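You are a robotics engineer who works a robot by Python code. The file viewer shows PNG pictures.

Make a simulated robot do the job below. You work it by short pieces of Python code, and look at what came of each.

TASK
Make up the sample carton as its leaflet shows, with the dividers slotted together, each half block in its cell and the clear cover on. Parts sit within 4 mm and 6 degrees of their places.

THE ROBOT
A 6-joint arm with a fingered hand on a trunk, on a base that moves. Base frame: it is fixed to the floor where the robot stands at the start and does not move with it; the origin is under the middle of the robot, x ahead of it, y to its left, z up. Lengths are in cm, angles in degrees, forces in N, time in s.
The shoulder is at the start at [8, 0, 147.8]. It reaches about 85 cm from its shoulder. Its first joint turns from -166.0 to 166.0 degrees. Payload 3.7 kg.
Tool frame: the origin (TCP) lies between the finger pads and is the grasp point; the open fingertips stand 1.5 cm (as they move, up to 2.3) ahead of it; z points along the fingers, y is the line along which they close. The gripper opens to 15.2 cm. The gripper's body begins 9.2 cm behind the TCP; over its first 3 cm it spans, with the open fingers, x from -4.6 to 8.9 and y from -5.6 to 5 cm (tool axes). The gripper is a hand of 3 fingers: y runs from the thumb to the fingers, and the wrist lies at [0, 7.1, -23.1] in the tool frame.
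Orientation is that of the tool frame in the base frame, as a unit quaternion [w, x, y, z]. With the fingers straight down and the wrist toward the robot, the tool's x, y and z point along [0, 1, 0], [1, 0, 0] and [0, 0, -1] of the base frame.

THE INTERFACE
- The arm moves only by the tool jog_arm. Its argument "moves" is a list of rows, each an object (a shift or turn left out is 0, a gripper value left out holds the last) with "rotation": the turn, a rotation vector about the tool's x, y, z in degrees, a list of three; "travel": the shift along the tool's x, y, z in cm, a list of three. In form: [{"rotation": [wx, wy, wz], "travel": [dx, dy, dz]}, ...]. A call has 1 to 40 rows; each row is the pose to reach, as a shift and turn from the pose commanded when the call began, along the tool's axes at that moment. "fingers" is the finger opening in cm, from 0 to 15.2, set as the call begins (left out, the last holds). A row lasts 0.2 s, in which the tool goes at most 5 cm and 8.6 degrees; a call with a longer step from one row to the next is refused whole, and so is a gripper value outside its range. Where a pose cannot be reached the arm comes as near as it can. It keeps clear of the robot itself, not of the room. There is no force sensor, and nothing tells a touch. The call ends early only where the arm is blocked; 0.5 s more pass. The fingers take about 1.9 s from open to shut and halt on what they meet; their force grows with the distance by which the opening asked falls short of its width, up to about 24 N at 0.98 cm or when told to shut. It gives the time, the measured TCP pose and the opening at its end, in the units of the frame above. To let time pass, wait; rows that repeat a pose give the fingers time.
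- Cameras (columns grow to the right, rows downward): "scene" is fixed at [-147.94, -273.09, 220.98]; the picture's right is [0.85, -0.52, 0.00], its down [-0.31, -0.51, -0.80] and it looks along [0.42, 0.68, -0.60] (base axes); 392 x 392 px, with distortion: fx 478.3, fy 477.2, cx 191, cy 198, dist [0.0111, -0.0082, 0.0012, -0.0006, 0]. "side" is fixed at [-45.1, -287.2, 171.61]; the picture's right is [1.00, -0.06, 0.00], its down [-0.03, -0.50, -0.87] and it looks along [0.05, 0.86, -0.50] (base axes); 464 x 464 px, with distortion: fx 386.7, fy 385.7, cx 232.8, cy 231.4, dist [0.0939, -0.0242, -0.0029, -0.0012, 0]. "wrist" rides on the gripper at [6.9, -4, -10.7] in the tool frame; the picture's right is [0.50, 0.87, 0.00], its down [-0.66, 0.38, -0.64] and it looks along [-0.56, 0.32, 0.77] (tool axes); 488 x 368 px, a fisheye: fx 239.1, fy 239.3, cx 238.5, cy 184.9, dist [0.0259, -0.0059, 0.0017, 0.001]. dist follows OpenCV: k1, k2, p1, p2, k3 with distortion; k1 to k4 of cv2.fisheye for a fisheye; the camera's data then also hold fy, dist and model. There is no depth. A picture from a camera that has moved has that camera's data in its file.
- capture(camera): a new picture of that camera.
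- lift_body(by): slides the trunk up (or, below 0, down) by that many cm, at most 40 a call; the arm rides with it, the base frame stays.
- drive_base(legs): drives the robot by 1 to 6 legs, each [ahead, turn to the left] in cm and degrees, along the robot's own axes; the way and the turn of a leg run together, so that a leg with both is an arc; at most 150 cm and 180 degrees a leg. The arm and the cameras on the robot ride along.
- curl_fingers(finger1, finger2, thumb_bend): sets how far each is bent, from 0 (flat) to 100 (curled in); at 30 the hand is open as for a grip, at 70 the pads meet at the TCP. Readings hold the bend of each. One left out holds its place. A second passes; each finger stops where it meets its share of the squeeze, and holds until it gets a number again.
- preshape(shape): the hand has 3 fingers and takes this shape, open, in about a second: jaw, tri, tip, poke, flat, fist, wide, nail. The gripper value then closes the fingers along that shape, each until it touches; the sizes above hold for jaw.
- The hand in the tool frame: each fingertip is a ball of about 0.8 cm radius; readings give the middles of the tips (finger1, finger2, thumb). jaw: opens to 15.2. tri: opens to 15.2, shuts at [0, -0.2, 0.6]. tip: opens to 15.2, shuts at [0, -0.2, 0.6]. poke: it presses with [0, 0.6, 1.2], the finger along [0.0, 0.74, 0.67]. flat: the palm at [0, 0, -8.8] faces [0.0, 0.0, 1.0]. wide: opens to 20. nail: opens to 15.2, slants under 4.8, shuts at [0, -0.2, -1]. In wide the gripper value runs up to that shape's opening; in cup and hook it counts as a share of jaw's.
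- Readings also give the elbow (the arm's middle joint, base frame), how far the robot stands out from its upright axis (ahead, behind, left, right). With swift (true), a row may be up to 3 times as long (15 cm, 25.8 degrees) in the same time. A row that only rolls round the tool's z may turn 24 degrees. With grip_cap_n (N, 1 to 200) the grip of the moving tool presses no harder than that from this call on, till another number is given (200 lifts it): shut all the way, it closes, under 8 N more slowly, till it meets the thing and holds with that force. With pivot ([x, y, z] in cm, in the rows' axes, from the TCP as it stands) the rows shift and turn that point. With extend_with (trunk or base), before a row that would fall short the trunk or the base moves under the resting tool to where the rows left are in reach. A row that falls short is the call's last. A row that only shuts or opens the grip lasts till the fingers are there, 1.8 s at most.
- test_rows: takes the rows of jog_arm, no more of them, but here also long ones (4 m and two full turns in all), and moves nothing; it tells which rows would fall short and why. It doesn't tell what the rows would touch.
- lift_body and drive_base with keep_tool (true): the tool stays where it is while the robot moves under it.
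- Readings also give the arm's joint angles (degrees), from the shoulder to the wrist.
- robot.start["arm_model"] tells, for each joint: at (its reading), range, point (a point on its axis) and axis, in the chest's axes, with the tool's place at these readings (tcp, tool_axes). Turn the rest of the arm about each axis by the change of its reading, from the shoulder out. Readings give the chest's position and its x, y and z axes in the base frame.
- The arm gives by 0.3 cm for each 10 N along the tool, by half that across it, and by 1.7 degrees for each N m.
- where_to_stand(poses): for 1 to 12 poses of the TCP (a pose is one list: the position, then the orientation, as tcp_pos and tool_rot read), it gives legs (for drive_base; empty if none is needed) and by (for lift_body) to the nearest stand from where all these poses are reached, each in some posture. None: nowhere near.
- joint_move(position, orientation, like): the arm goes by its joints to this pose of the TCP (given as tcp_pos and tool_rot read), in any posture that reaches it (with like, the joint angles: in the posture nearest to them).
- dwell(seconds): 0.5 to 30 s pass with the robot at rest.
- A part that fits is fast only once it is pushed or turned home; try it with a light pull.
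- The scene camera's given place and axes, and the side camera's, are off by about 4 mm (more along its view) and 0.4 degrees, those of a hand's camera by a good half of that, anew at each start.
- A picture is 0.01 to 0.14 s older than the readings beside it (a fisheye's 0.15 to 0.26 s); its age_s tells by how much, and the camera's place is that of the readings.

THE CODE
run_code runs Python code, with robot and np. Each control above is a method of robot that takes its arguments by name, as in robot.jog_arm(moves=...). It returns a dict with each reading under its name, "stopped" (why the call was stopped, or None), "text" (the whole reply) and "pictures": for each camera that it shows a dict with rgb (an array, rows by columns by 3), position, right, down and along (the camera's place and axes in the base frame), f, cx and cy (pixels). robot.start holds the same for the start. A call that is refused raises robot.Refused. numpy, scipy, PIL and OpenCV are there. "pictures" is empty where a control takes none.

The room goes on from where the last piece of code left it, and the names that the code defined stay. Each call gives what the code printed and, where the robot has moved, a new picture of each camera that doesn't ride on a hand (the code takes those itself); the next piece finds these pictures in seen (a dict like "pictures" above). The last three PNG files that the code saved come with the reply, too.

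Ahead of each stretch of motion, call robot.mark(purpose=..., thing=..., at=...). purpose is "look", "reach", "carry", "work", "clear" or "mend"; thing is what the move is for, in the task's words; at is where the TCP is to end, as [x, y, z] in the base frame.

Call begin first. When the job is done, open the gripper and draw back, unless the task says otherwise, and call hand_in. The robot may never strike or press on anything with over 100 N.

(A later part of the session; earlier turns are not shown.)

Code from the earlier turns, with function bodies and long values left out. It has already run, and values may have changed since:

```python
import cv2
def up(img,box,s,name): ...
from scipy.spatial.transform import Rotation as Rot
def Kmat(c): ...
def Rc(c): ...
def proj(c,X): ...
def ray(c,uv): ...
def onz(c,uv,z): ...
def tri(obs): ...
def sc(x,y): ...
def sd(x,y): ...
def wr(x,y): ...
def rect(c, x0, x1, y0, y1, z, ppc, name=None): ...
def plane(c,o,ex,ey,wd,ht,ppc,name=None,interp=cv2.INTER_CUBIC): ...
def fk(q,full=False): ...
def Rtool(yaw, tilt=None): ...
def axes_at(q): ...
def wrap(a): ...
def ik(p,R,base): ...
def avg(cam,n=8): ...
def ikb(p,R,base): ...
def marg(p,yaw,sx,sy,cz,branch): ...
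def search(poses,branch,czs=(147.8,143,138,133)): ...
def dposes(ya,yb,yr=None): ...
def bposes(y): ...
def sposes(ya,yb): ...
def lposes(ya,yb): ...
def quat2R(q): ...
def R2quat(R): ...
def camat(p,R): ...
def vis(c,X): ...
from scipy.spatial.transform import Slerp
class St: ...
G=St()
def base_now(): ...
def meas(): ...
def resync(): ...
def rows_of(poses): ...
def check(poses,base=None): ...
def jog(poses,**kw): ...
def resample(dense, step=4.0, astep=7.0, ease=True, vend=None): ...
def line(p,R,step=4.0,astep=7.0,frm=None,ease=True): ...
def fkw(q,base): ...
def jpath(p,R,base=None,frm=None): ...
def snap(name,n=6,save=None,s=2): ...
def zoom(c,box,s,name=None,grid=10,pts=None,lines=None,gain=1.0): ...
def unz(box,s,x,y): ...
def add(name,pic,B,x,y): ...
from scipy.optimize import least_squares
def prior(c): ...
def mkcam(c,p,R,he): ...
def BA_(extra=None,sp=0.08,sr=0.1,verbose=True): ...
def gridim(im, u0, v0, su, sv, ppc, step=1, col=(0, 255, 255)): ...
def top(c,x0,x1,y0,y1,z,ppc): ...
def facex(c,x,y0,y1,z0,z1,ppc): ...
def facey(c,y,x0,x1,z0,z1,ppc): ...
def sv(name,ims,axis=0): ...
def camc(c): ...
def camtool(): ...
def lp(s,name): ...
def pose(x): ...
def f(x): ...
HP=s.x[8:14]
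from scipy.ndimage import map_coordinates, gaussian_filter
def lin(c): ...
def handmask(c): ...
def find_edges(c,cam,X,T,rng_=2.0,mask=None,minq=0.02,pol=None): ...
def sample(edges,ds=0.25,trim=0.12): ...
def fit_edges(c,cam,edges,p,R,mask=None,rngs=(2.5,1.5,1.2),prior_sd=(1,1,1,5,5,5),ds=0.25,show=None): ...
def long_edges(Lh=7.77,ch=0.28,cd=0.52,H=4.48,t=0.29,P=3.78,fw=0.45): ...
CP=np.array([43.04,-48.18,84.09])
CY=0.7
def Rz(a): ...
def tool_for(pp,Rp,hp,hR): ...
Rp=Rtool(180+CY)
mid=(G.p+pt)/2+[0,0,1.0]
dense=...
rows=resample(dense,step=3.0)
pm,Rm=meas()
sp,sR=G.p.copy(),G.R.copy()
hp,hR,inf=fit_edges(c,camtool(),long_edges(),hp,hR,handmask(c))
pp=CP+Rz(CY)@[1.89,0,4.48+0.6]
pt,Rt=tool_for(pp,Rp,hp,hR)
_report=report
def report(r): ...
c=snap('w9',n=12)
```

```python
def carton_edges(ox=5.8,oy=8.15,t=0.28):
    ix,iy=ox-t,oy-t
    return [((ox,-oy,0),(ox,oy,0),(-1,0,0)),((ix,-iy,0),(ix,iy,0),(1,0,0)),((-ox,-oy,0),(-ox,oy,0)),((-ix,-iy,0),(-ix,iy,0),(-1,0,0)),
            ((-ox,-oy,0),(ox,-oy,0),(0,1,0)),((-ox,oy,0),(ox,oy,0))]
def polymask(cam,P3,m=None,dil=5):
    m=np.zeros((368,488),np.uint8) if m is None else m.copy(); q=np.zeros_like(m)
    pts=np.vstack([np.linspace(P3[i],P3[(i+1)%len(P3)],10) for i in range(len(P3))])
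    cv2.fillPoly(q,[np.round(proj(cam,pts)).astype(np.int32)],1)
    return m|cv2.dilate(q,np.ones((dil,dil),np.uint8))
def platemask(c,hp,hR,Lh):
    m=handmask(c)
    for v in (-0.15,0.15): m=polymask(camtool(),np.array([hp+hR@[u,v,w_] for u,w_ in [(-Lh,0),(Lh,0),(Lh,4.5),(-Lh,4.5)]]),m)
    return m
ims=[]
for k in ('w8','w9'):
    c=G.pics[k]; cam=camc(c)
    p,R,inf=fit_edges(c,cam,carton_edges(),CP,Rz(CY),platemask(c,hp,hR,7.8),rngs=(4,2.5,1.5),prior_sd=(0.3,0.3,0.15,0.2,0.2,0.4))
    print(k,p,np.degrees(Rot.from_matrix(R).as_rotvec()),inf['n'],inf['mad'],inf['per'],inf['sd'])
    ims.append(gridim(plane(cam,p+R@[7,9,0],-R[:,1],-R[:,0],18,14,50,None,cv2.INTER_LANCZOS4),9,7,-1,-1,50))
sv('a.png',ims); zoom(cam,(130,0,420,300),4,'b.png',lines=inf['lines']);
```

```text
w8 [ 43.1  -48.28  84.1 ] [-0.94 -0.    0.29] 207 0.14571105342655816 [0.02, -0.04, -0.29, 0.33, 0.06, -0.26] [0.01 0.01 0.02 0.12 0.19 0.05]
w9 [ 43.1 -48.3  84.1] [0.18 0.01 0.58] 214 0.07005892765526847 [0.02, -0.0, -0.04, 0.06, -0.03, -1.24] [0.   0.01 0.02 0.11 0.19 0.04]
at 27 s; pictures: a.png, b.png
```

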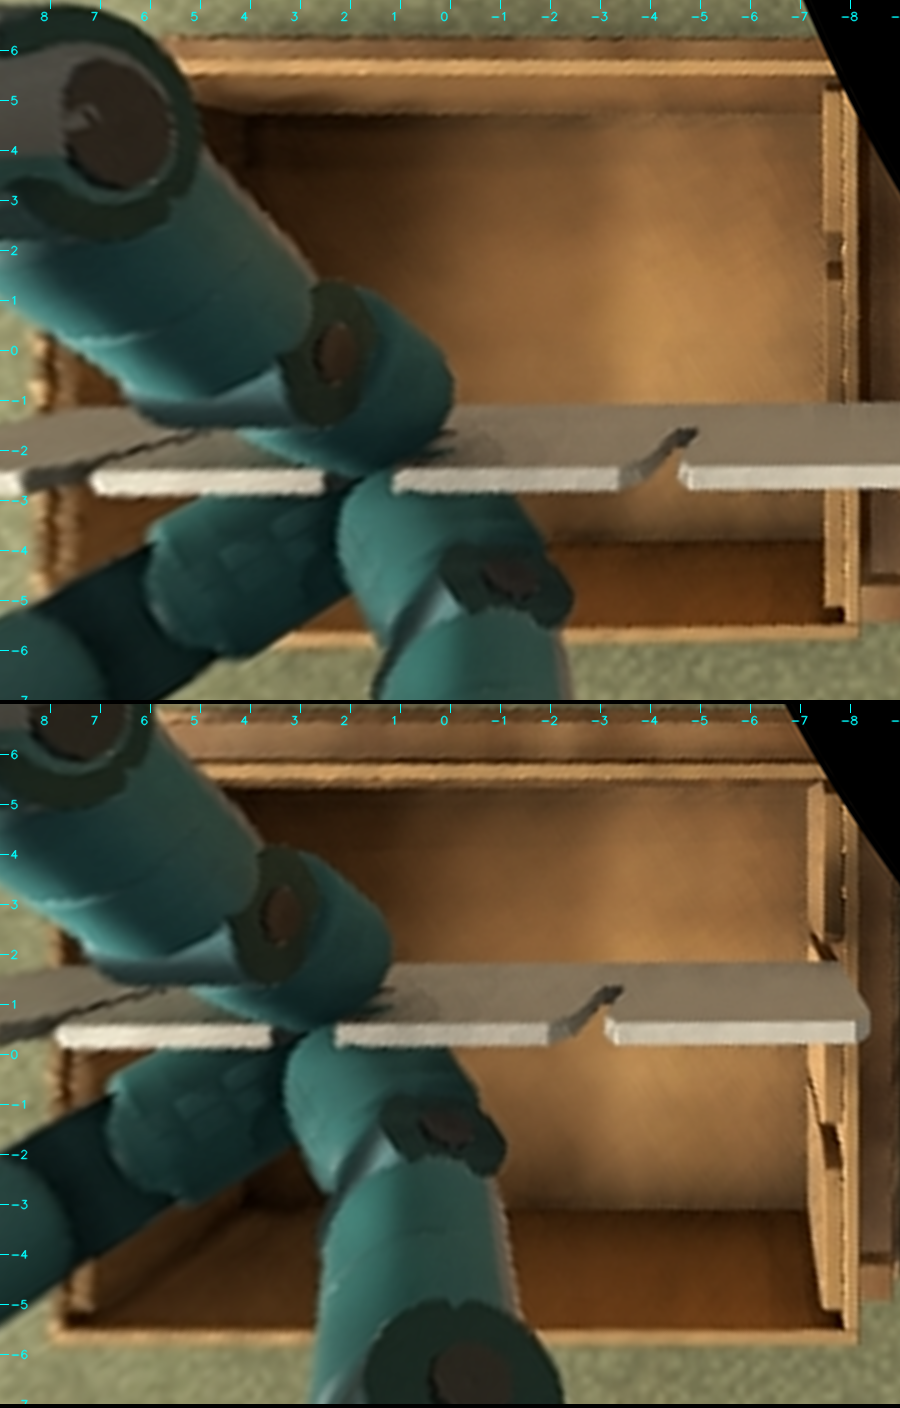

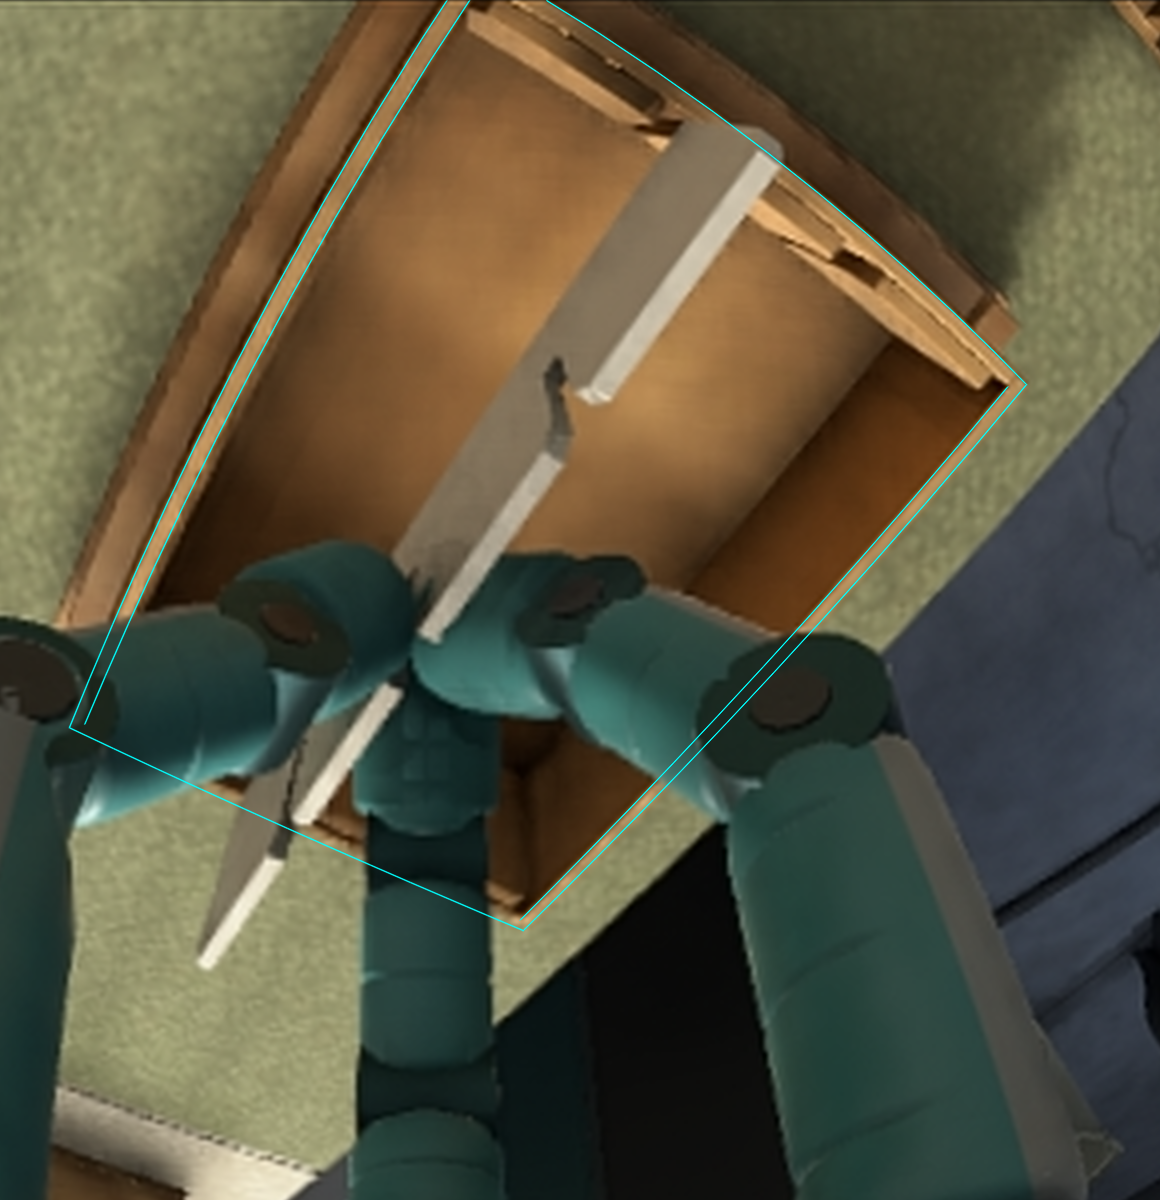

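```python
c=G.pics['w9']; cam=camc(c)
hp,hR,inf=fit_edges(c,camtool(),long_edges(),hp,hR,handmask(c)); print(hp,np.degrees(Rot.from_matrix(hR).as_rotvec()),inf['mad'],inf['per'])
for k in ('w1','w4','w7','w8','w9'):
  cc=G.pics[k]; cm=G.cams[k] if k in G.cams else camc(cc)
  for oy in (8.15,8.08):
    m=platemask(cc,hp,hR,7.8) if k in('w7','w8','w9') else handmask(cc)
    p,R,inf=fit_edges(cc,cm,carton_edges(oy=oy),CP+[0.05,-0.1,0],Rz(0.6),m,rngs=(2.5,1.5,1.2),prior_sd=(0.3,0.3,0.15,0.08,0.08,0.4))
    print(k,oy,p,np.degrees(Rot.from_matrix(R).as_rotvec()),round(inf['mad'],2),inf['per'])
    if k=='w9':
        Pp=cam['p']+cam['Rt']@hp; PR=cam['Rt']@hR
        print('   corners',[R.T@(Pp+PR@[u,0,4.48]-p) for u in (7.77,-7.77)],'top',R.T@(Pp-p),np.degrees(Rot.from_matrix(R.T@PR@Rtool(180).T).as_rotvec()))
```

```text
[ 0.42 -0.44 -0.55] [-2.94 -1.13  0.2 ] 0.09598545349490964 [0.13, -0.03, 0.13, -0.13, 0.04, -0.06, 0.02, -0.13, -0.18, 0.06, -0.05, None, 0.07, 0.03, 0.04, 0.07, -0.22, -0.07]
w1 8.15 [ 43.05 -48.32  83.92] [ 0.01 -0.01  0.67] 0.09 [-0.05, 0.06, None, None, 0.03, -0.02]
w1 8.08 [ 42.99 -48.15  84.19] [-0.01 -0.01  0.67] 0.09 [-0.06, 0.05, None, None, 0.01, -0.01]
w4 8.15 [ 43.08 -48.34  84.14] [-0.33  0.01  0.67] 0.15 [-0.14, 0.13, -1.2, 0.16, 0.02, 0.02]
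w4 8.08 [ 43.09 -48.4   84.17] [-0.02 -0.01  0.61] 0.14 [-0.14, 0.13, -1.2, 0.09, 0.01, 0.03]
w7 8.15 [ 43.1  -48.39  84.18] [-0.18  0.    0.71] 0.15 [-0.13, 0.12, 0.28, -0.32, 0.03, -0.02]
w7 8.08 [ 43.12 -48.47  84.21] [ 0.   -0.02  0.64] 0.15 [-0.13, 0.13, 0.24, -0.36, 0.03, -0.0]
w8 8.15 [ 43.07 -48.28  84.21] [0.23 0.   0.51] 0.08 [0.05, -0.05, -0.01, 0.04, 0.0, -0.26]
w8 8.08 [ 43.08 -48.35  84.19] [ 0.01 -0.    0.48] 0.11 [0.04, -0.05, 0.02, 0.11, 0.04, -0.79]
w9 8.15 [ 43.09 -48.3   84.1 ] [ 0.15 -0.01  0.59] 0.07 [0.01, 0.01, -0.03, 0.06, -0.03, -0.39]
   corners [array([ 1.82, -7.75,  0.52]), array([1.7 , 7.79, 0.45])] top [1.78 0.04 4.96] [-0.26  0.28  0.42]
w9 8.08 [ 43.09 -48.37  84.1 ] [0.13 0.   0.6 ] 0.07 [-0.01, 0.01, -0.04, 0.07, -0.03, -0.25]
   corners [array([ 1.82, -7.68,  0.52]), array([1.71, 7.86, 0.45])] top [1.78 0.11 4.97] [-0.24  0.27  0.41]
at 27 s; pictures: none, as the robot has not moved
```

```python
CE=dict(oy=8.08)
def see_carton(c,mask,p0_=None,edges=None,rngs=(3,1.5,1.2)):
    cam=camc(c)
    p,R,inf=fit_edges(c,cam,edges or carton_edges(**CE),CP if p0_ is None else p0_,Rz(CY),mask,rngs=rngs,prior_sd=(0.3,0.3,0.15,0.08,0.08,0.4))
    return cam,p,R,inf
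CP=np.array([43.08,-48.34,84.15]); CY=0.6
cam,cp,cR,inf=see_carton(c,platemask(c,hp,hR,7.8))
def cmd_for(cam,cp,cR,hp,hR,p_c,R_c,cmd):
    # commanded tool pose that brings the held part to (p_c,R_c) in the carton's frame
    Pp=cam['p']+cam['Rt']@hp; PR=cam['Rt']@hR
    dR=(cR@R_c)@PR.T
    return cp+cR@np.array(p_c)+dR@(cmd[0]-Pp),dR@cmd[1]
def Rx(a): return Rot.from_euler('x',a,degrees=True).as_matrix()
def Ry(a): return Rot.from_euler('y',a,degrees=True).as_matrix()
def long_pose(x,ycorner,zcorner,tilt):
    R=Rx(tilt)@Rtool(180); return np.array([x,ycorner,zcorner])-R@[7.77,0,4.48],R
way=[(-7.68,0.25,1.0),(-7.69,-0.05,1.8),(-7.73,-0.35,1.8),(-7.79,-0.5,1.5),(-7.79,-0.7,0.8),(-7.78,-1.0,0.2),(-7.77,-1.3,0)]
rows=[cmd_for(cam,cp,cR,hp,hR,*long_pose(1.89,*a),c['cmd']) for a in way]
print(G.p,[r[0] for r in rows])
jog(rows); print(G.last['fingertips'])
c=snap('w10',n=8); zoom(c,(130,0,420,300),4,'a.png')
def look_long(c):
    global hp,hR
    hp,hR,inf=fit_edges(c,camtool(),long_edges(),hp,hR,handmask(c)); print('in hand',hp,np.degrees(Rot.from_matrix(hR).as_rotvec()),round(inf['mad'],2))
    cam,cp,cR,inf=see_carton(c,platemask(c,hp,hR,7.8)); print('carton',cp,np.degrees(Rot.from_matrix(cR).as_rotvec()),round(inf['mad'],2),inf['per'])
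    Pp=cam['p']+cam['Rt']@hp; PR=cam['Rt']@hR
    print('corners',[cR.T@(Pp+PR@[u,0,4.48]-cp) for u in (7.77,-7.77)],'top',cR.T@(Pp-cp),np.degrees(Rot.from_matrix(cR.T@PR@Rtool(180).T).as_rotvec()))
    return cam,cp,cR
cam,cp,cR=look_long(c)
```

```text
[ 44.52 -47.76  88.6 ] [array([ 44.63, -47.84,  88.51]), array([ 44.63, -47.91,  88.32]), array([ 44.63, -47.95,  88.02]), array([ 44.64, -47.99,  87.83]), array([ 44.63, -47.94,  87.53]), array([ 44.63, -47.88,  87.14]), array([ 44.63, -47.86,  86.81])]
t 28.7 stopped None tcp [ 44.44 -47.86  86.87] err [-0.19 -0.    0.06] rot err [ 0.11 -0.1   0.41] open 0.42 bend [71.0, 71.0, 68.0] q [-30.2, -19.6, 0.0, 106.2, 28.4, -52.0, 134.9] cz 147.75
[[0.6, 0.31, 0.58], [-0.53, 0.25, 0.48], [-0.02, -1.04, 0.63]]
in hand [ 1.1  -0.35 -0.15] [ -2.19 -14.52   1.66] 0.15
carton [ 42.95 -48.21  83.91] [-0.3  -1.    0.51] 0.08 [0.01, -0.01, -0.05, -0.76, -0.03, 0.34]
corners [array([ 1.79, -7.09, -3.21]), array([2.08, 7.98, 0.57])] top [ 1.92 -0.64  3.03] [14.05  0.   -1.07]
at 29 s; pictures: scene, side, a.png
```

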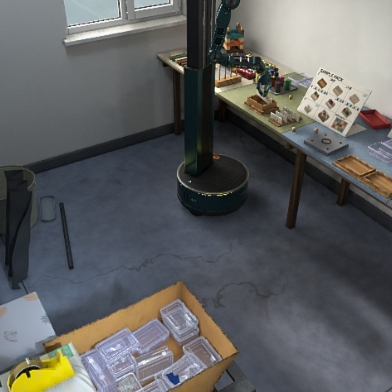

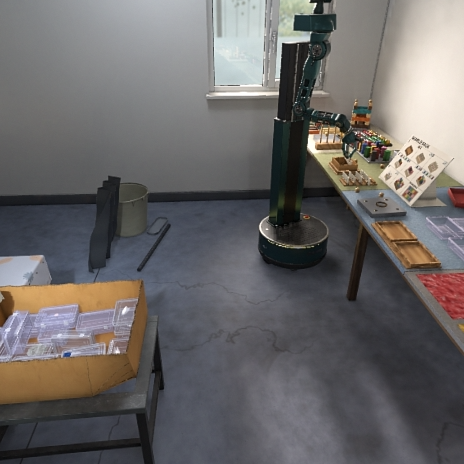

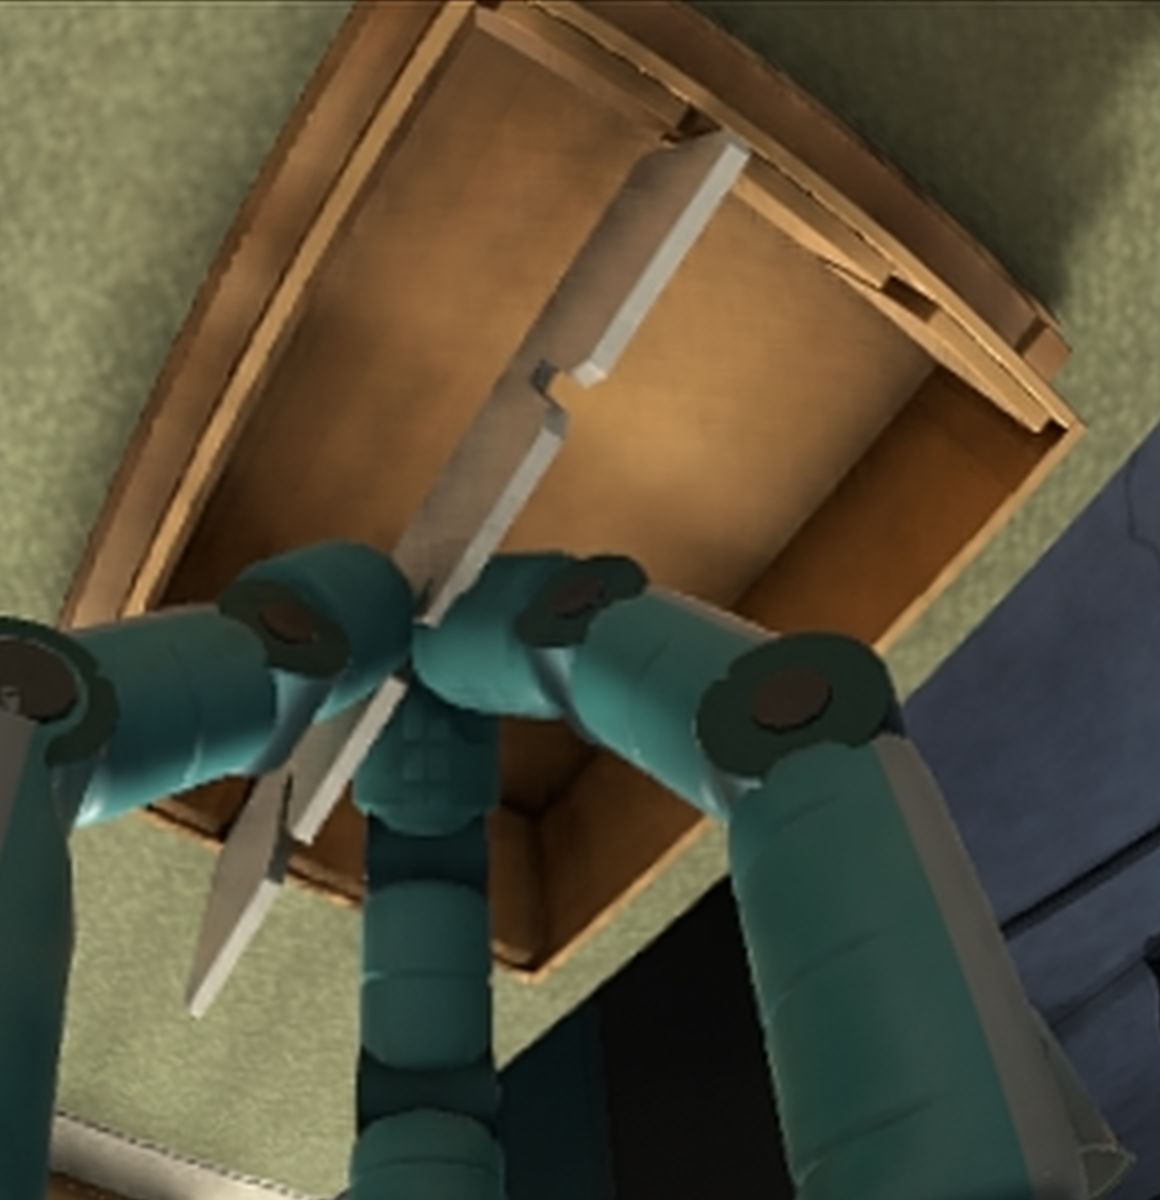

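```python
c=G.pics['w10']
best=None
for a in (-10,-12,-14,-16):
    Rr=Rot.from_rotvec(np.radians([-2.9,a,0.2])).as_matrix(); pr=np.array([0,-0.4,0.6])+Ry(a+1.1)@[0.42,0,-1.15]
    p_,R_,inf=fit_edges(c,camtool(),long_edges(),pr,Rr,handmask(c),rngs=(4,3,2,1.5,1.2)); print(a,p_,np.degrees(Rot.from_matrix(R_).as_rotvec()),round(inf['mad'],2),inf['per'])
    if best is None or inf['mad']<best[2]['mad']: best=(p_,R_,inf)
hp,hR,inf=best
cc=camtool(); cc['rgb']=c['rgb']; zoom(cc,(160,15,345,265),5,'a.png',lines=inf['lines'])
zoom(c,(160,180,240,260),12,'b.png',gain=1.5); zoom(c,(270,10,340,70),14,'c.png',gain=1.3)
for oy in (8.08,):
    cam,cp,cR,inf=see_carton(c,platemask(c,hp,hR,7.8),p0_=CP+[-0.05,0.1,0],rngs=(4,3,2,1.2)); print(cp,np.degrees(Rot.from_matrix(cR).as_rotvec()),inf['mad'],inf['per'],cam['p'])
    Pp=cam['p']+cam['Rt']@hp; PR=cam['Rt']@hR
    print('corners',[cR.T@(Pp+PR@[u,0,4.48]-cp) for u in (7.77,-7.77)],'tcp',cR.T@(cam['p']-cp))
cam9,cp9,cR9,_=see_carton(G.pics['w9'],platemask(G.pics['w9'],np.array([0.42,-0.44,-0.55]),pose(HP)[1],7.8)); print('tcp before',cR9.T@(cam9['p']-cp9))
```

```text
-10 [ 0.55 -0.43 -0.5 ] [ -2.66 -10.98   0.59] 0.1 [0.11, -0.03, 0.11, -0.13, 0.0, -0.05, 0.05, -0.05, -0.05, 0.06, -0.1, None, 0.05, -0.01, 0.06, 0.13, -0.13, 0.73]
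-12 [ 0.55 -0.43 -0.5 ] [ -2.66 -10.98   0.59] 0.11 [0.11, -0.03, 0.11, -0.13, 0.0, -0.05, 0.05, -0.05, -0.05, 0.06, -0.1, None, 0.05, -0.01, 0.06, 0.13, -0.13, 0.73]
-14 [ 0.55 -0.43 -0.5 ] [ -2.66 -10.98   0.59] 0.11 [0.11, -0.03, 0.11, -0.13, 0.0, -0.05, 0.05, -0.05, -0.05, 0.06, -0.11, None, 0.04, -0.01, 0.06, 0.13, -0.13, 0.73]
-16 [ 0.55 -0.43 -0.5 ] [ -2.66 -10.99   0.59] 0.11 [0.11, -0.03, 0.11, -0.13, 0.0, -0.05, 0.05, -0.05, -0.05, 0.06, -0.11, None, 0.04, -0.01, 0.06, 0.13, -0.13, 0.73]
[ 42.95 -48.19  84.04] [-0.4   1.42  0.48] 0.08921188815646366 [-0.02, 0.02, -0.07, 0.1, 0.01, -0.15] [ 44.47 -47.73  86.79]
corners [array([ 2.04, -6.93, -2.5 ]), array([1.94, 8.34, 0.35])] tcp [1.45 0.43 2.79]
tcp before [1.37 0.51 4.38]
at 29 s; pictures: a.png, b.png, c.png
```

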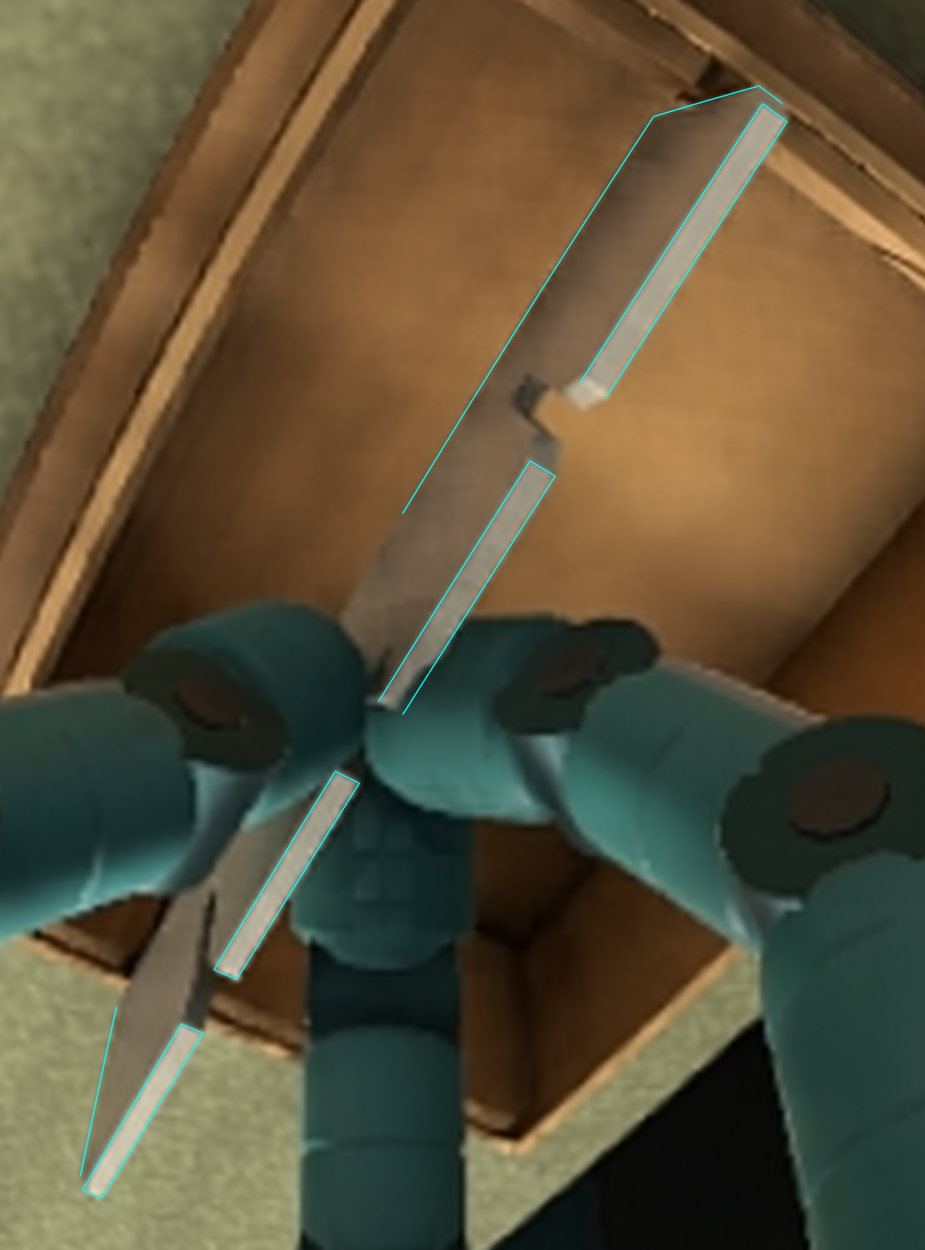

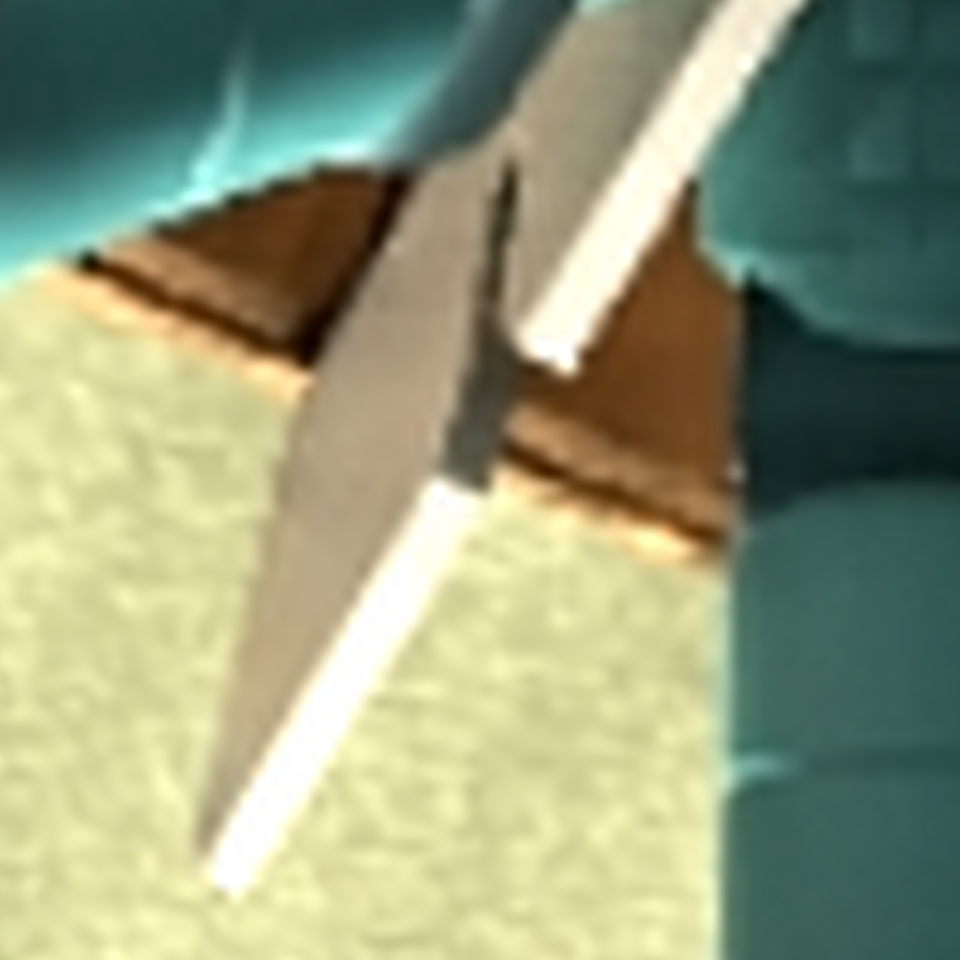

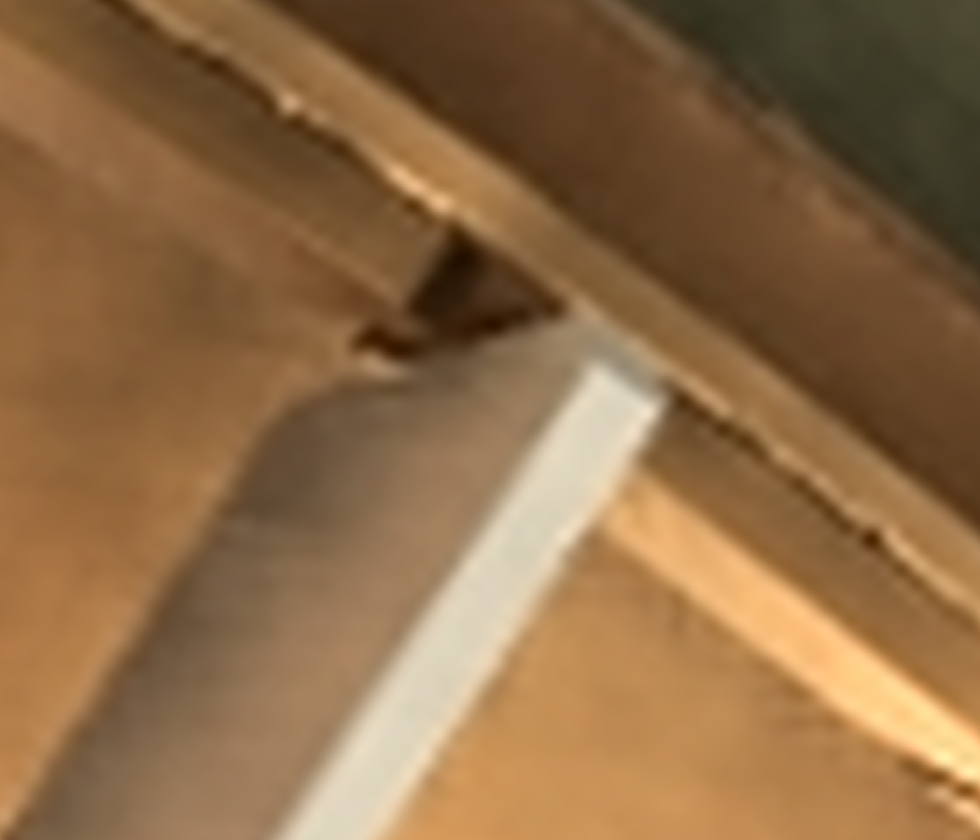

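```python
def rob(r): return np.sign(r)*np.sqrt(np.log1p(r*r))
def fit_edges(c,cam,edges,p,R,mask=None,rngs=(2.5,1.5,1.2),prior_sd=(1,1,1,5,5,5),ds=0.25,sig=0.4):
    X,T,Pl,I=sample(edges,ds); x=np.zeros(6); p=np.array(p,float)
    def tf(x): return p+x[:3],Rot.from_rotvec(np.radians(x[3:])).as_matrix()@R
    for rg in rngs:
        pp,RR=tf(x); e,n,ok=find_edges(c,cam,pp+X@RR.T,T@RR.T,rg,mask,pol=Pl@RR.T)
        sg=max(sig,rg/3)
        def g(x):
            pp,RR=tf(x); return np.einsum('ij,ij->i',proj(cam,pp+X[ok]@RR.T)-e[ok],n[ok])
        s=least_squares(lambda x:np.r_[rob(g(x)/sg),x/np.array(prior_sd)],x); x=s.x
    res=g(x); pp,RR=tf(x)
    info={'n':int(ok.sum()),'mad':float(np.median(np.abs(res))),'sd':np.sqrt(np.diag(np.linalg.inv(s.jac.T@s.jac))),'per':[round(float(np.median(res[I[ok]==j])),2) if (I[ok]==j).any() else None for j in range(len(edges))],'pts':e[ok],
          'lines':[(pp+RR@np.array(a[0],float),pp+RR@np.array(a[1],float)) for a in edges]}
    return pp,RR,info
cam,cp,cR,inf=see_carton(c,platemask(c,hp,hR,7.8),p0_=CP+[-0.05,0.1,0],rngs=(4,3,2,1.2)); print(cp,np.degrees(Rot.from_matrix(cR).as_rotvec()),inf['mad'],inf['per'],cam['p'])
Pp=cam['p']+cam['Rt']@hp; PR=cam['Rt']@hR
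print('corners',[cR.T@(Pp+PR@[u,0,4.48]-cp) for u in (7.77,-7.77)],'tcp',cR.T@(cam['p']-cp),np.degrees(Rot.from_matrix(cR.T@PR@Rtool(180).T).as_rotvec()))
zoom(cam,(130,0,420,300),4,'a.png',lines=inf['lines'])
for a in [(-7.6,-0.6,4),(-7.8,-1.3,0),(-7.8,-4.6,0)]:
    t=cmd_for(cam,cp,cR,hp,hR,*long_pose(1.89,*a),c['cmd']); print(t[0],ikb(*t,base_now()),robot.test_rows(moves=rows_of([t]))['text'][:200])
```

```text
[ 42.96 -48.22  83.85] [-0.04 -0.08  0.46] 0.12307164372914473 [0.02, 0.04, -0.16, -1.12, -0.03, 0.66] [ 44.47 -47.73  86.79]
corners [array([ 1.97, -6.92, -2.32]), array([1.94, 8.37, 0.43])] tcp [1.51 0.48 2.94] [10.22 -0.45  0.06]
[ 44.6  -48.01  87.72] (np.float64(27.77842927878197), array([-37.77, -21.42,   0.  , 109.35,  16.98, -47.52, 144.22])) every row is in reach
fingertips at the last pose, as now bent (base frame): [[44.1, -48.7, 87.2], [44.1, -47.5, 87.1], [45.5, -48.1, 87.1]]
[ 44.6  -47.91  86.46] (np.float64(21.763777482222338), array([-43.06, -22.  ,   0.  , 106.38,   9.36, -41.26, 150.24])) every row is in reach
fingertips at the last pose, as now bent (base frame): [[44.2, -48.6, 86.0], [44.1, -47.5, 85.8], [45.6, -48.0, 85.9]]
[ 44.61 -47.92  83.16] (np.float64(23.74824067368553), array([-43.05, -20.4 ,   0.  ,  97.88,  10.93, -34.46, 148.25])) every row is in reach
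fingertips at the last pose, as now bent (base frame): [[44.2, -48.7, 82.7], [44.1, -47.5, 82.5], [45.6, -48.1, 82.6]]
at 29 s; pictures: scene, side, a.png
```

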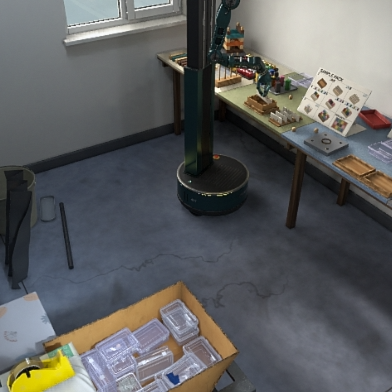

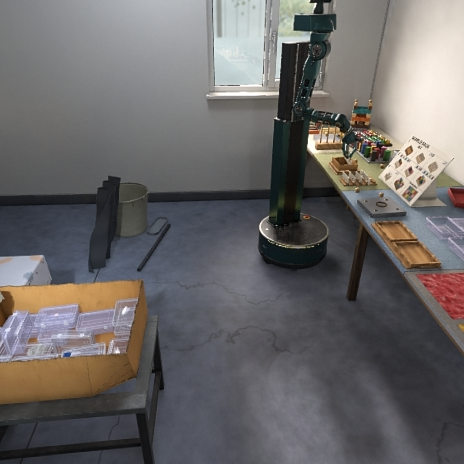

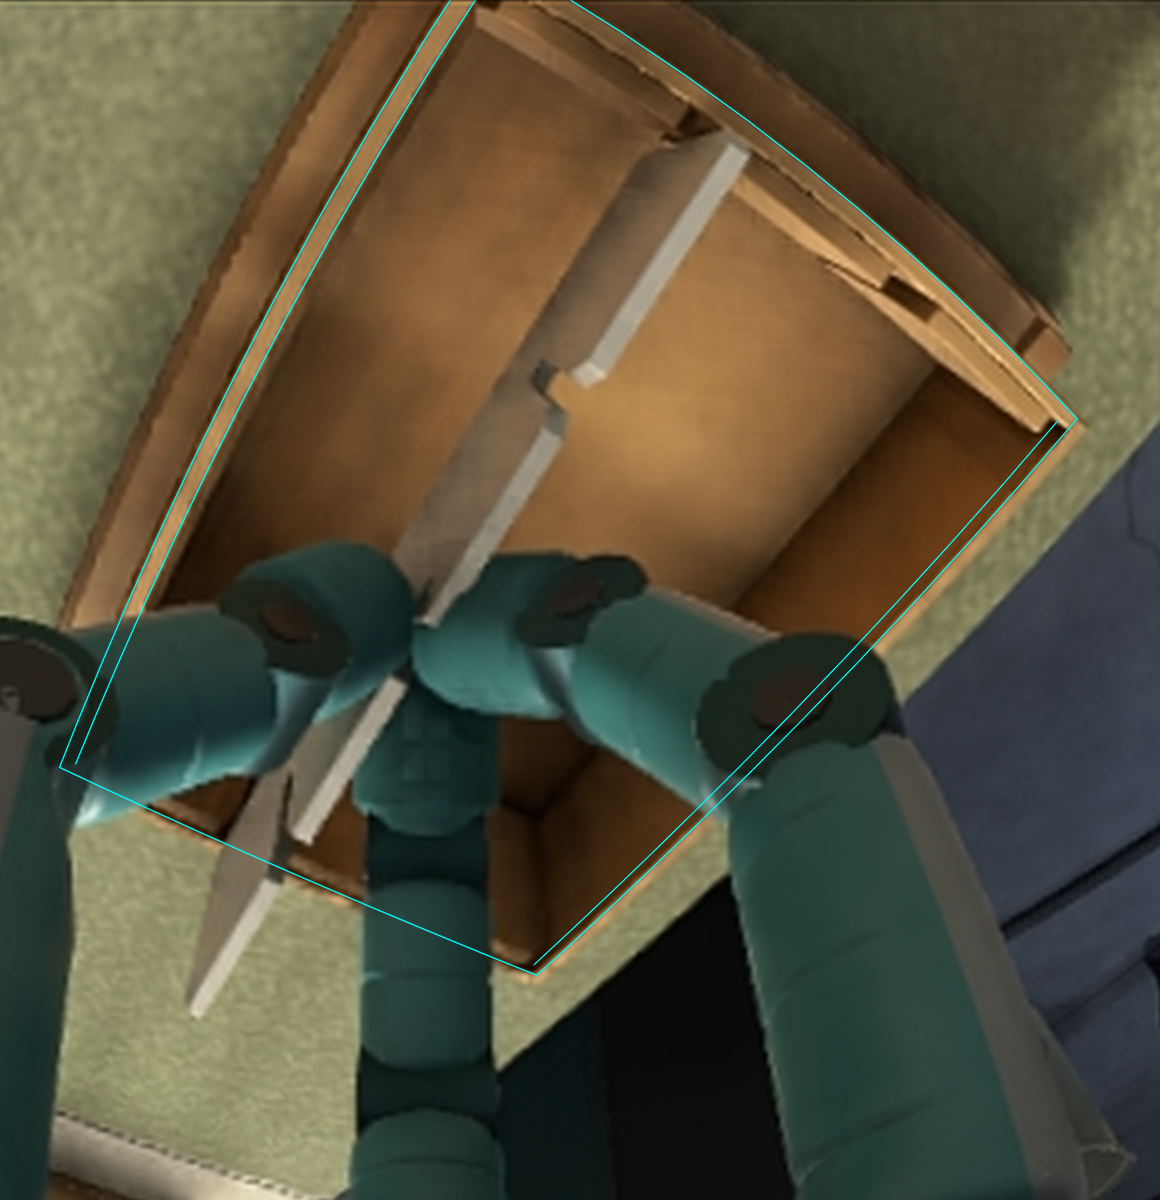

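```python
def find_edges(c,cam,X,T,rng_=2.0,mask=None,minq=0.02,pol=None):
    uv=proj(cam,X); t=proj(cam,X+0.02*T)-uv; t/=np.linalg.norm(t,axis=1)[:,None]+1e-12; n=np.c_[-t[:,1],t[:,0]]
    ss=np.arange(-rng_-1,rng_+1.01,0.25); im=lin(c); prof=0
    for a in (-1,0,1):
        q=uv[:,None,:]+ss[None,:,None]*n[:,None,:]+a*t[:,None,:]
        prof=prof+np.stack([map_coordinates(im[...,k],[q[...,1],q[...,0]],order=1,mode='nearest') for k in range(3)],-1)/3
    dv=(prof[:,4:]-prof[:,:-4]); g=np.linalg.norm(dv,axis=2); s2=ss[2:-2]
    if pol is not None:
        pn=np.linalg.norm(pol,axis=1)
        sg=np.sign(np.einsum('ij,ij->i',proj(cam,X+0.02*pol)-uv,n))[:,None]
        g=np.where((np.abs(pn-1)<0.1)[:,None],np.maximum(dv.sum(2)*sg,0)/1.7,g)
        g=np.where((np.abs(pn-2)<0.1)[:,None],np.maximum((dv[...,0]-dv[...,1])*sg,0)*2,g)
        g=np.where((np.abs(pn-3)<0.1)[:,None],np.maximum((dv[...,2]-dv[...,0])*sg,0)*2,g)
    g=gaussian_filter(g,(0,1.0))
    i=np.argmax(g*np.exp(-0.5*(s2/(rng_*1.2))**2),1); i=np.clip(i,1,len(s2)-2); k=np.arange(len(i))
    for it in range(3): i=np.clip(i+(g[k,i+1]>g[k,i])*1-(g[k,i-1]>g[k,i])*1,1,len(s2)-2)
    a,b,cc_=g[k,i-1],g[k,i],g[k,i+1]; off=s2[i]+0.25*np.clip(0.5*(a-cc_)/np.minimum(a-2*b+cc_,-1e-9),-1,1)
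    ok=(b>minq)&(b>=a)&(b>=cc_)&(uv[:,0]>3)&(uv[:,0]<484)&(uv[:,1]>3)&(uv[:,1]<364)&(np.hypot(uv[:,0]-238.5,uv[:,1]-184.9)<250)
    if mask is not None:
        u=np.clip(np.round(uv).astype(int),0,[487,367]); ok&=mask[u[:,1],u[:,0]]==0
    return uv+off[:,None]*n,n,ok
def carton_edges(ox=5.8,oy=8.15,t=0.28):
    ix,iy=ox-t,oy-t
    return [((ox,-oy,0),(ox,oy,0),(-1,0,0)),((ix,-iy,0),(ix,iy,0),(1,0,0)),((-ox,-oy,0),(-ox,oy,0),(2,0,0)),((-ix,-iy,0),(-ix,iy,0),(-1,0,0)),
            ((-ox,-oy,0),(ox,-oy,0),(0,1,0)),((-ox,oy,0),(ox,oy,0),(0,-2,0)),((-ix,iy,0),(ix,iy,0),(0,1,0))]
hp9,hR9=np.array([0.42,-0.44,-0.55]),Rot.from_rotvec(np.radians([-2.94,-1.13,0.2])).as_matrix()
for k in ('w4','w5','w7','w8','w9','w10'):
  cc=G.pics[k]; cm=G.cams[k] if k in G.cams else camc(cc)
  m=platemask(cc,*((hp,hR) if k=='w10' else (hp9,hR9)),7.8) if k in('w7','w8','w9','w10') else handmask(cc)
  for oy in (8.22,8.15,8.08):
    p,R,inf=fit_edges(cc,cm,carton_edges(oy=oy),CP,Rz(0.6),m,rngs=(4,2.5,1.5,1.2),prior_sd=(0.3,0.3,0.15,0.08,0.08,0.4))
    print(k,oy,p,np.degrees(Rot.from_matrix(R).as_rotvec()),round(inf['mad'],2),inf['per'])
zoom(cm,(130,0,420,300),4,'a.png',lines=inf['lines']);
```

```text
w4 8.22 [ 43.09 -48.31  84.2 ] [-0.13  0.02  0.64] 0.13 [-0.15, 0.11, 0.13, 0.0, 0.05, -0.14, 0.09]
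w4 8.15 [ 43.11 -48.4   84.26] [ 0.04 -0.04  0.61] 0.13 [-0.13, 0.13, 0.05, -0.1, -0.02, -0.06, 0.2]
w4 8.08 [ 43.13 -48.49  84.32] [ 0.2  -0.1   0.58] 0.14 [-0.11, 0.15, -0.02, -0.18, -0.08, 0.03, 0.25]
w5 8.22 [ 43.13 -48.35  84.17] [-0.03 -0.01  0.68] 0.16 [-0.17, 0.13, 0.38, -0.42, 0.01, -0.04, 0.07]
w5 8.15 [ 43.16 -48.48  84.22] [ 0.06 -0.04  0.64] 0.15 [-0.16, 0.13, 0.24, -0.56, -0.02, -0.0, 0.11]
w5 8.08 [ 43.19 -48.58  84.26] [ 0.16 -0.07  0.6 ] 0.15 [-0.15, 0.14, 0.17, -0.63, -0.06, 0.02, 0.14]
w7 8.22 [ 43.11 -48.34  84.21] [-0.04 -0.01  0.65] 0.15 [-0.13, 0.12, 0.36, -0.38, 0.04, -0.09, 0.05]
w7 8.15 [ 43.15 -48.46  84.27] [ 0.06 -0.04  0.62] 0.14 [-0.12, 0.12, 0.2, -0.53, -0.0, -0.06, 0.08]
w7 8.08 [ 43.17 -48.57  84.33] [ 0.17 -0.08  0.58] 0.13 [-0.12, 0.13, 0.11, -0.63, -0.05, -0.02, 0.13]
w8 8.22 [ 43.08 -48.22  84.19] [-0.1  -0.    0.46] 0.12 [-0.0, -0.07, 0.1, 0.1, 0.09, -0.84, -0.66]
w8 8.15 [ 43.07 -48.28  84.21] [0.06 0.   0.5 ] 0.09 [0.04, -0.05, 0.03, -0.01, 0.01, -0.15, 0.12]
w8 8.08 [ 43.07 -48.35  84.24] [0.26 0.01 0.51] 0.11 [0.08, -0.02, -0.04, -0.09, -0.08, 0.45, 0.72]
w9 8.22 [ 43.09 -48.23  84.1 ] [ 0.1  -0.    0.63] 0.07 [-0.01, 0.02, 0.0, 0.02, -0.01, -1.33, -1.2]
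w9 8.15 [ 43.09 -48.3   84.09] [0.03 0.04 0.64] 0.1 [-0.03, -0.01, 0.04, 0.05, 0.04, -0.52, -0.14]
w9 8.08 [ 43.09 -48.37  84.12] [ 0.18 -0.06  0.6 ] 0.09 [0.03, 0.03, -0.02, -0.05, -0.09, 0.22, 0.48]
w10 8.22 [ 42.94 -48.31  84.17] [-0.17 -0.02  0.45] 0.09 [0.04, -0.05, -0.01, -0.02, 0.7, 0.0, 0.01]
w10 8.15 [ 42.93 -48.11  84.13] [-0.31  0.16  0.5 ] 0.1 [-0.02, -0.06, 0.09, 0.06, 0.05, -0.59, -0.56]
w10 8.08 [ 42.94 -48.17  84.17] [-0.16 -0.04  0.45] 0.09 [0.05, -0.04, -0.01, -0.02, -0.01, 0.02, 0.05]
at 29 s; pictures: a.png
```

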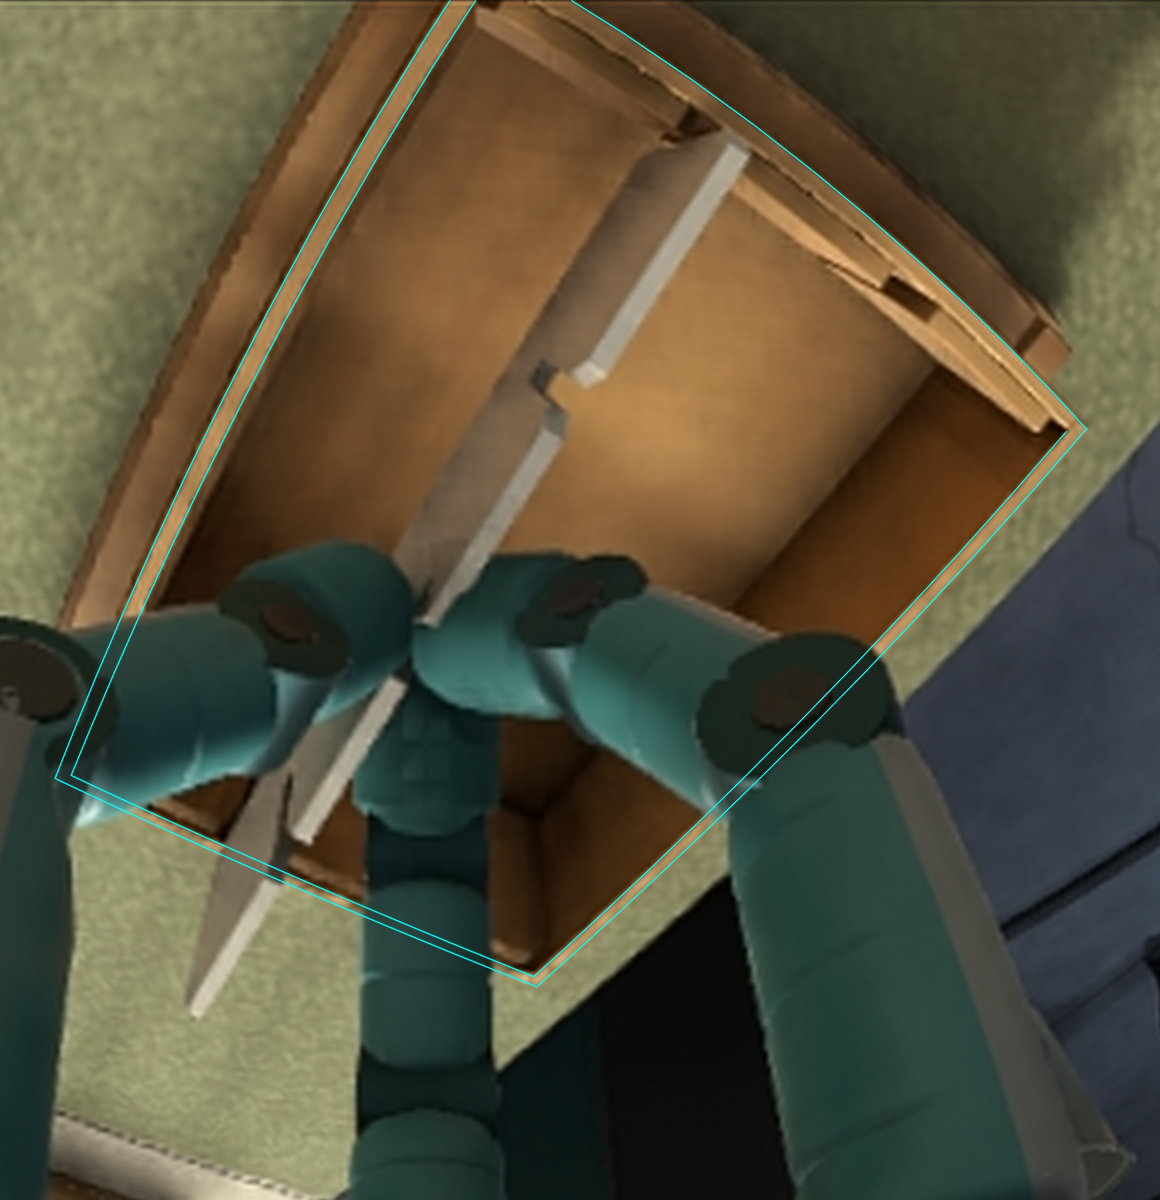

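```python
CE=dict(oy=8.12); CP=np.array([43.08,-48.3,84.18]); CY=0.57
def see_carton(c,mask,p0_=None,edges=None,rngs=(5,3,2,1.2)):
    cam=camc(c); best=None
    for off in ([0,0,0],[0.12,0.12,0],[-0.12,0.12,0],[0.12,-0.12,0],[-0.12,-0.12,0]):
        p,R,inf=fit_edges(c,cam,edges or carton_edges(**CE),(CP if p0_ is None else p0_)+off,Rz(CY),mask,rngs=rngs,prior_sd=(0.3,0.3,0.15,0.1,0.1,0.4))
        sc_=sum(abs(v) if v is not None else 0.5 for v in inf['per'])+inf['mad']
        if best is None or sc_<best[0]: best=(sc_,p,R,inf)
    return (cam,)+best[1:]
def look_long(c,tilts=(0,)):
    global hp,hR
    best=None
    for a in tilts:
        pv=np.array([0,-0.4,0.6])
        t=fit_edges(c,camtool(),long_edges(),pv+Ry(a)@(hp-pv),Ry(a)@hR,handmask(c),rngs=(4,3,2,1.2))
        sc_=np.mean([abs(v) if v is not None else 0.5 for v in t[2]['per']])
        if best is None or sc_<best[0]: best=(sc_,)+t
    _,hp,hR,inf=best; print('in hand',hp,np.degrees(Rot.from_matrix(hR).as_rotvec()),round(inf['mad'],2),round(best[0],2))
    l1=inf['lines']
    cam,cp,cR,inf=see_carton(c,platemask(c,hp,hR,7.8)); print('carton',cp,np.degrees(Rot.from_matrix(cR).as_rotvec()),round(inf['mad'],2),inf['per'])
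    Pp=cam['p']+cam['Rt']@hp; PR=cam['Rt']@hR
    print('corners',[cR.T@(Pp+PR@[u,0,4.48]-cp) for u in (7.77,-7.77)],'top',cR.T@(Pp-cp),np.degrees(Rot.from_matrix(cR.T@PR@Rtool(180).T).as_rotvec()),'tcp',cR.T@(cam['p']-cp))
    return cam,cp,cR
cam,cp,cR=look_long(c)
robot.mark(purpose='mend',thing='long divider',at=[44.6,-47.9,86.5])
way=[(-6.95,-1.7,8.2),(-7.1,-1.0,5.8),(-7.35,-0.35,3.6),(-7.6,-0.25,3.2),(-7.72,-0.45,3.6),(-7.86,-0.55,3.6),(-7.88,-0.55,3.6)]
rows=[cmd_for(cam,cp,cR,hp,hR,*long_pose(1.89,*a),c['cmd']) for a in way]
jog(rows)
c=snap('w11',n=8); zoom(c,(130,0,420,300),4,'a.png'); cam,cp,cR=look_long(c,(0,-2,2))
zoom(c,(160,180,240,260),12,'b.png',gain=1.5); zoom(c,(270,0,350,70),12,'c.png',gain=1.3);
```

```text
in hand [ 0.55 -0.43 -0.5 ] [ -2.66 -10.98   0.59] 0.1 0.13
carton [ 42.93 -48.14  84.14] [-0.31  0.11  0.5 ] 0.08 [0.0, -0.07, 0.06, 0.02, 0.01, -0.2, -0.16]
corners [array([ 2.  , -6.99, -2.64]), array([1.97, 8.29, 0.19])] top [ 1.93 -0.16  3.18] [10.5  -0.65  0.04] tcp [1.53 0.38 2.65]
t 30.3 stopped None tcp [ 44.44 -48.31  87.94] err [-0.15 -0.15 -0.06] rot err [ 0.04 -0.05  0.38] open 0.42 bend [71.0, 71.0, 68.0] q [-37.6, -21.6, 0.0, 109.6, 16.7, -47.5, 143.5] cz 147.75
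in hand [ 0.48 -0.43 -0.5 ] [-2.67 -4.99  0.43] 0.11 0.12
carton [ 42.91 -48.2   84.16] [0.17 0.03 0.62] 0.08 [-0.02, -0.02, 0.02, 0.0, -0.01, -0.12, 0.05]
corners [array([ 1.82, -8.32,  0.22]), array([ 1.85,  7.2 , -0.61])] top [ 1.84 -0.33  4.28] [-3.05  0.08 -0.12] tcp [1.43 0.08 3.7 ]
at 30 s; pictures: scene, side, a.png, b.png, c.png
```

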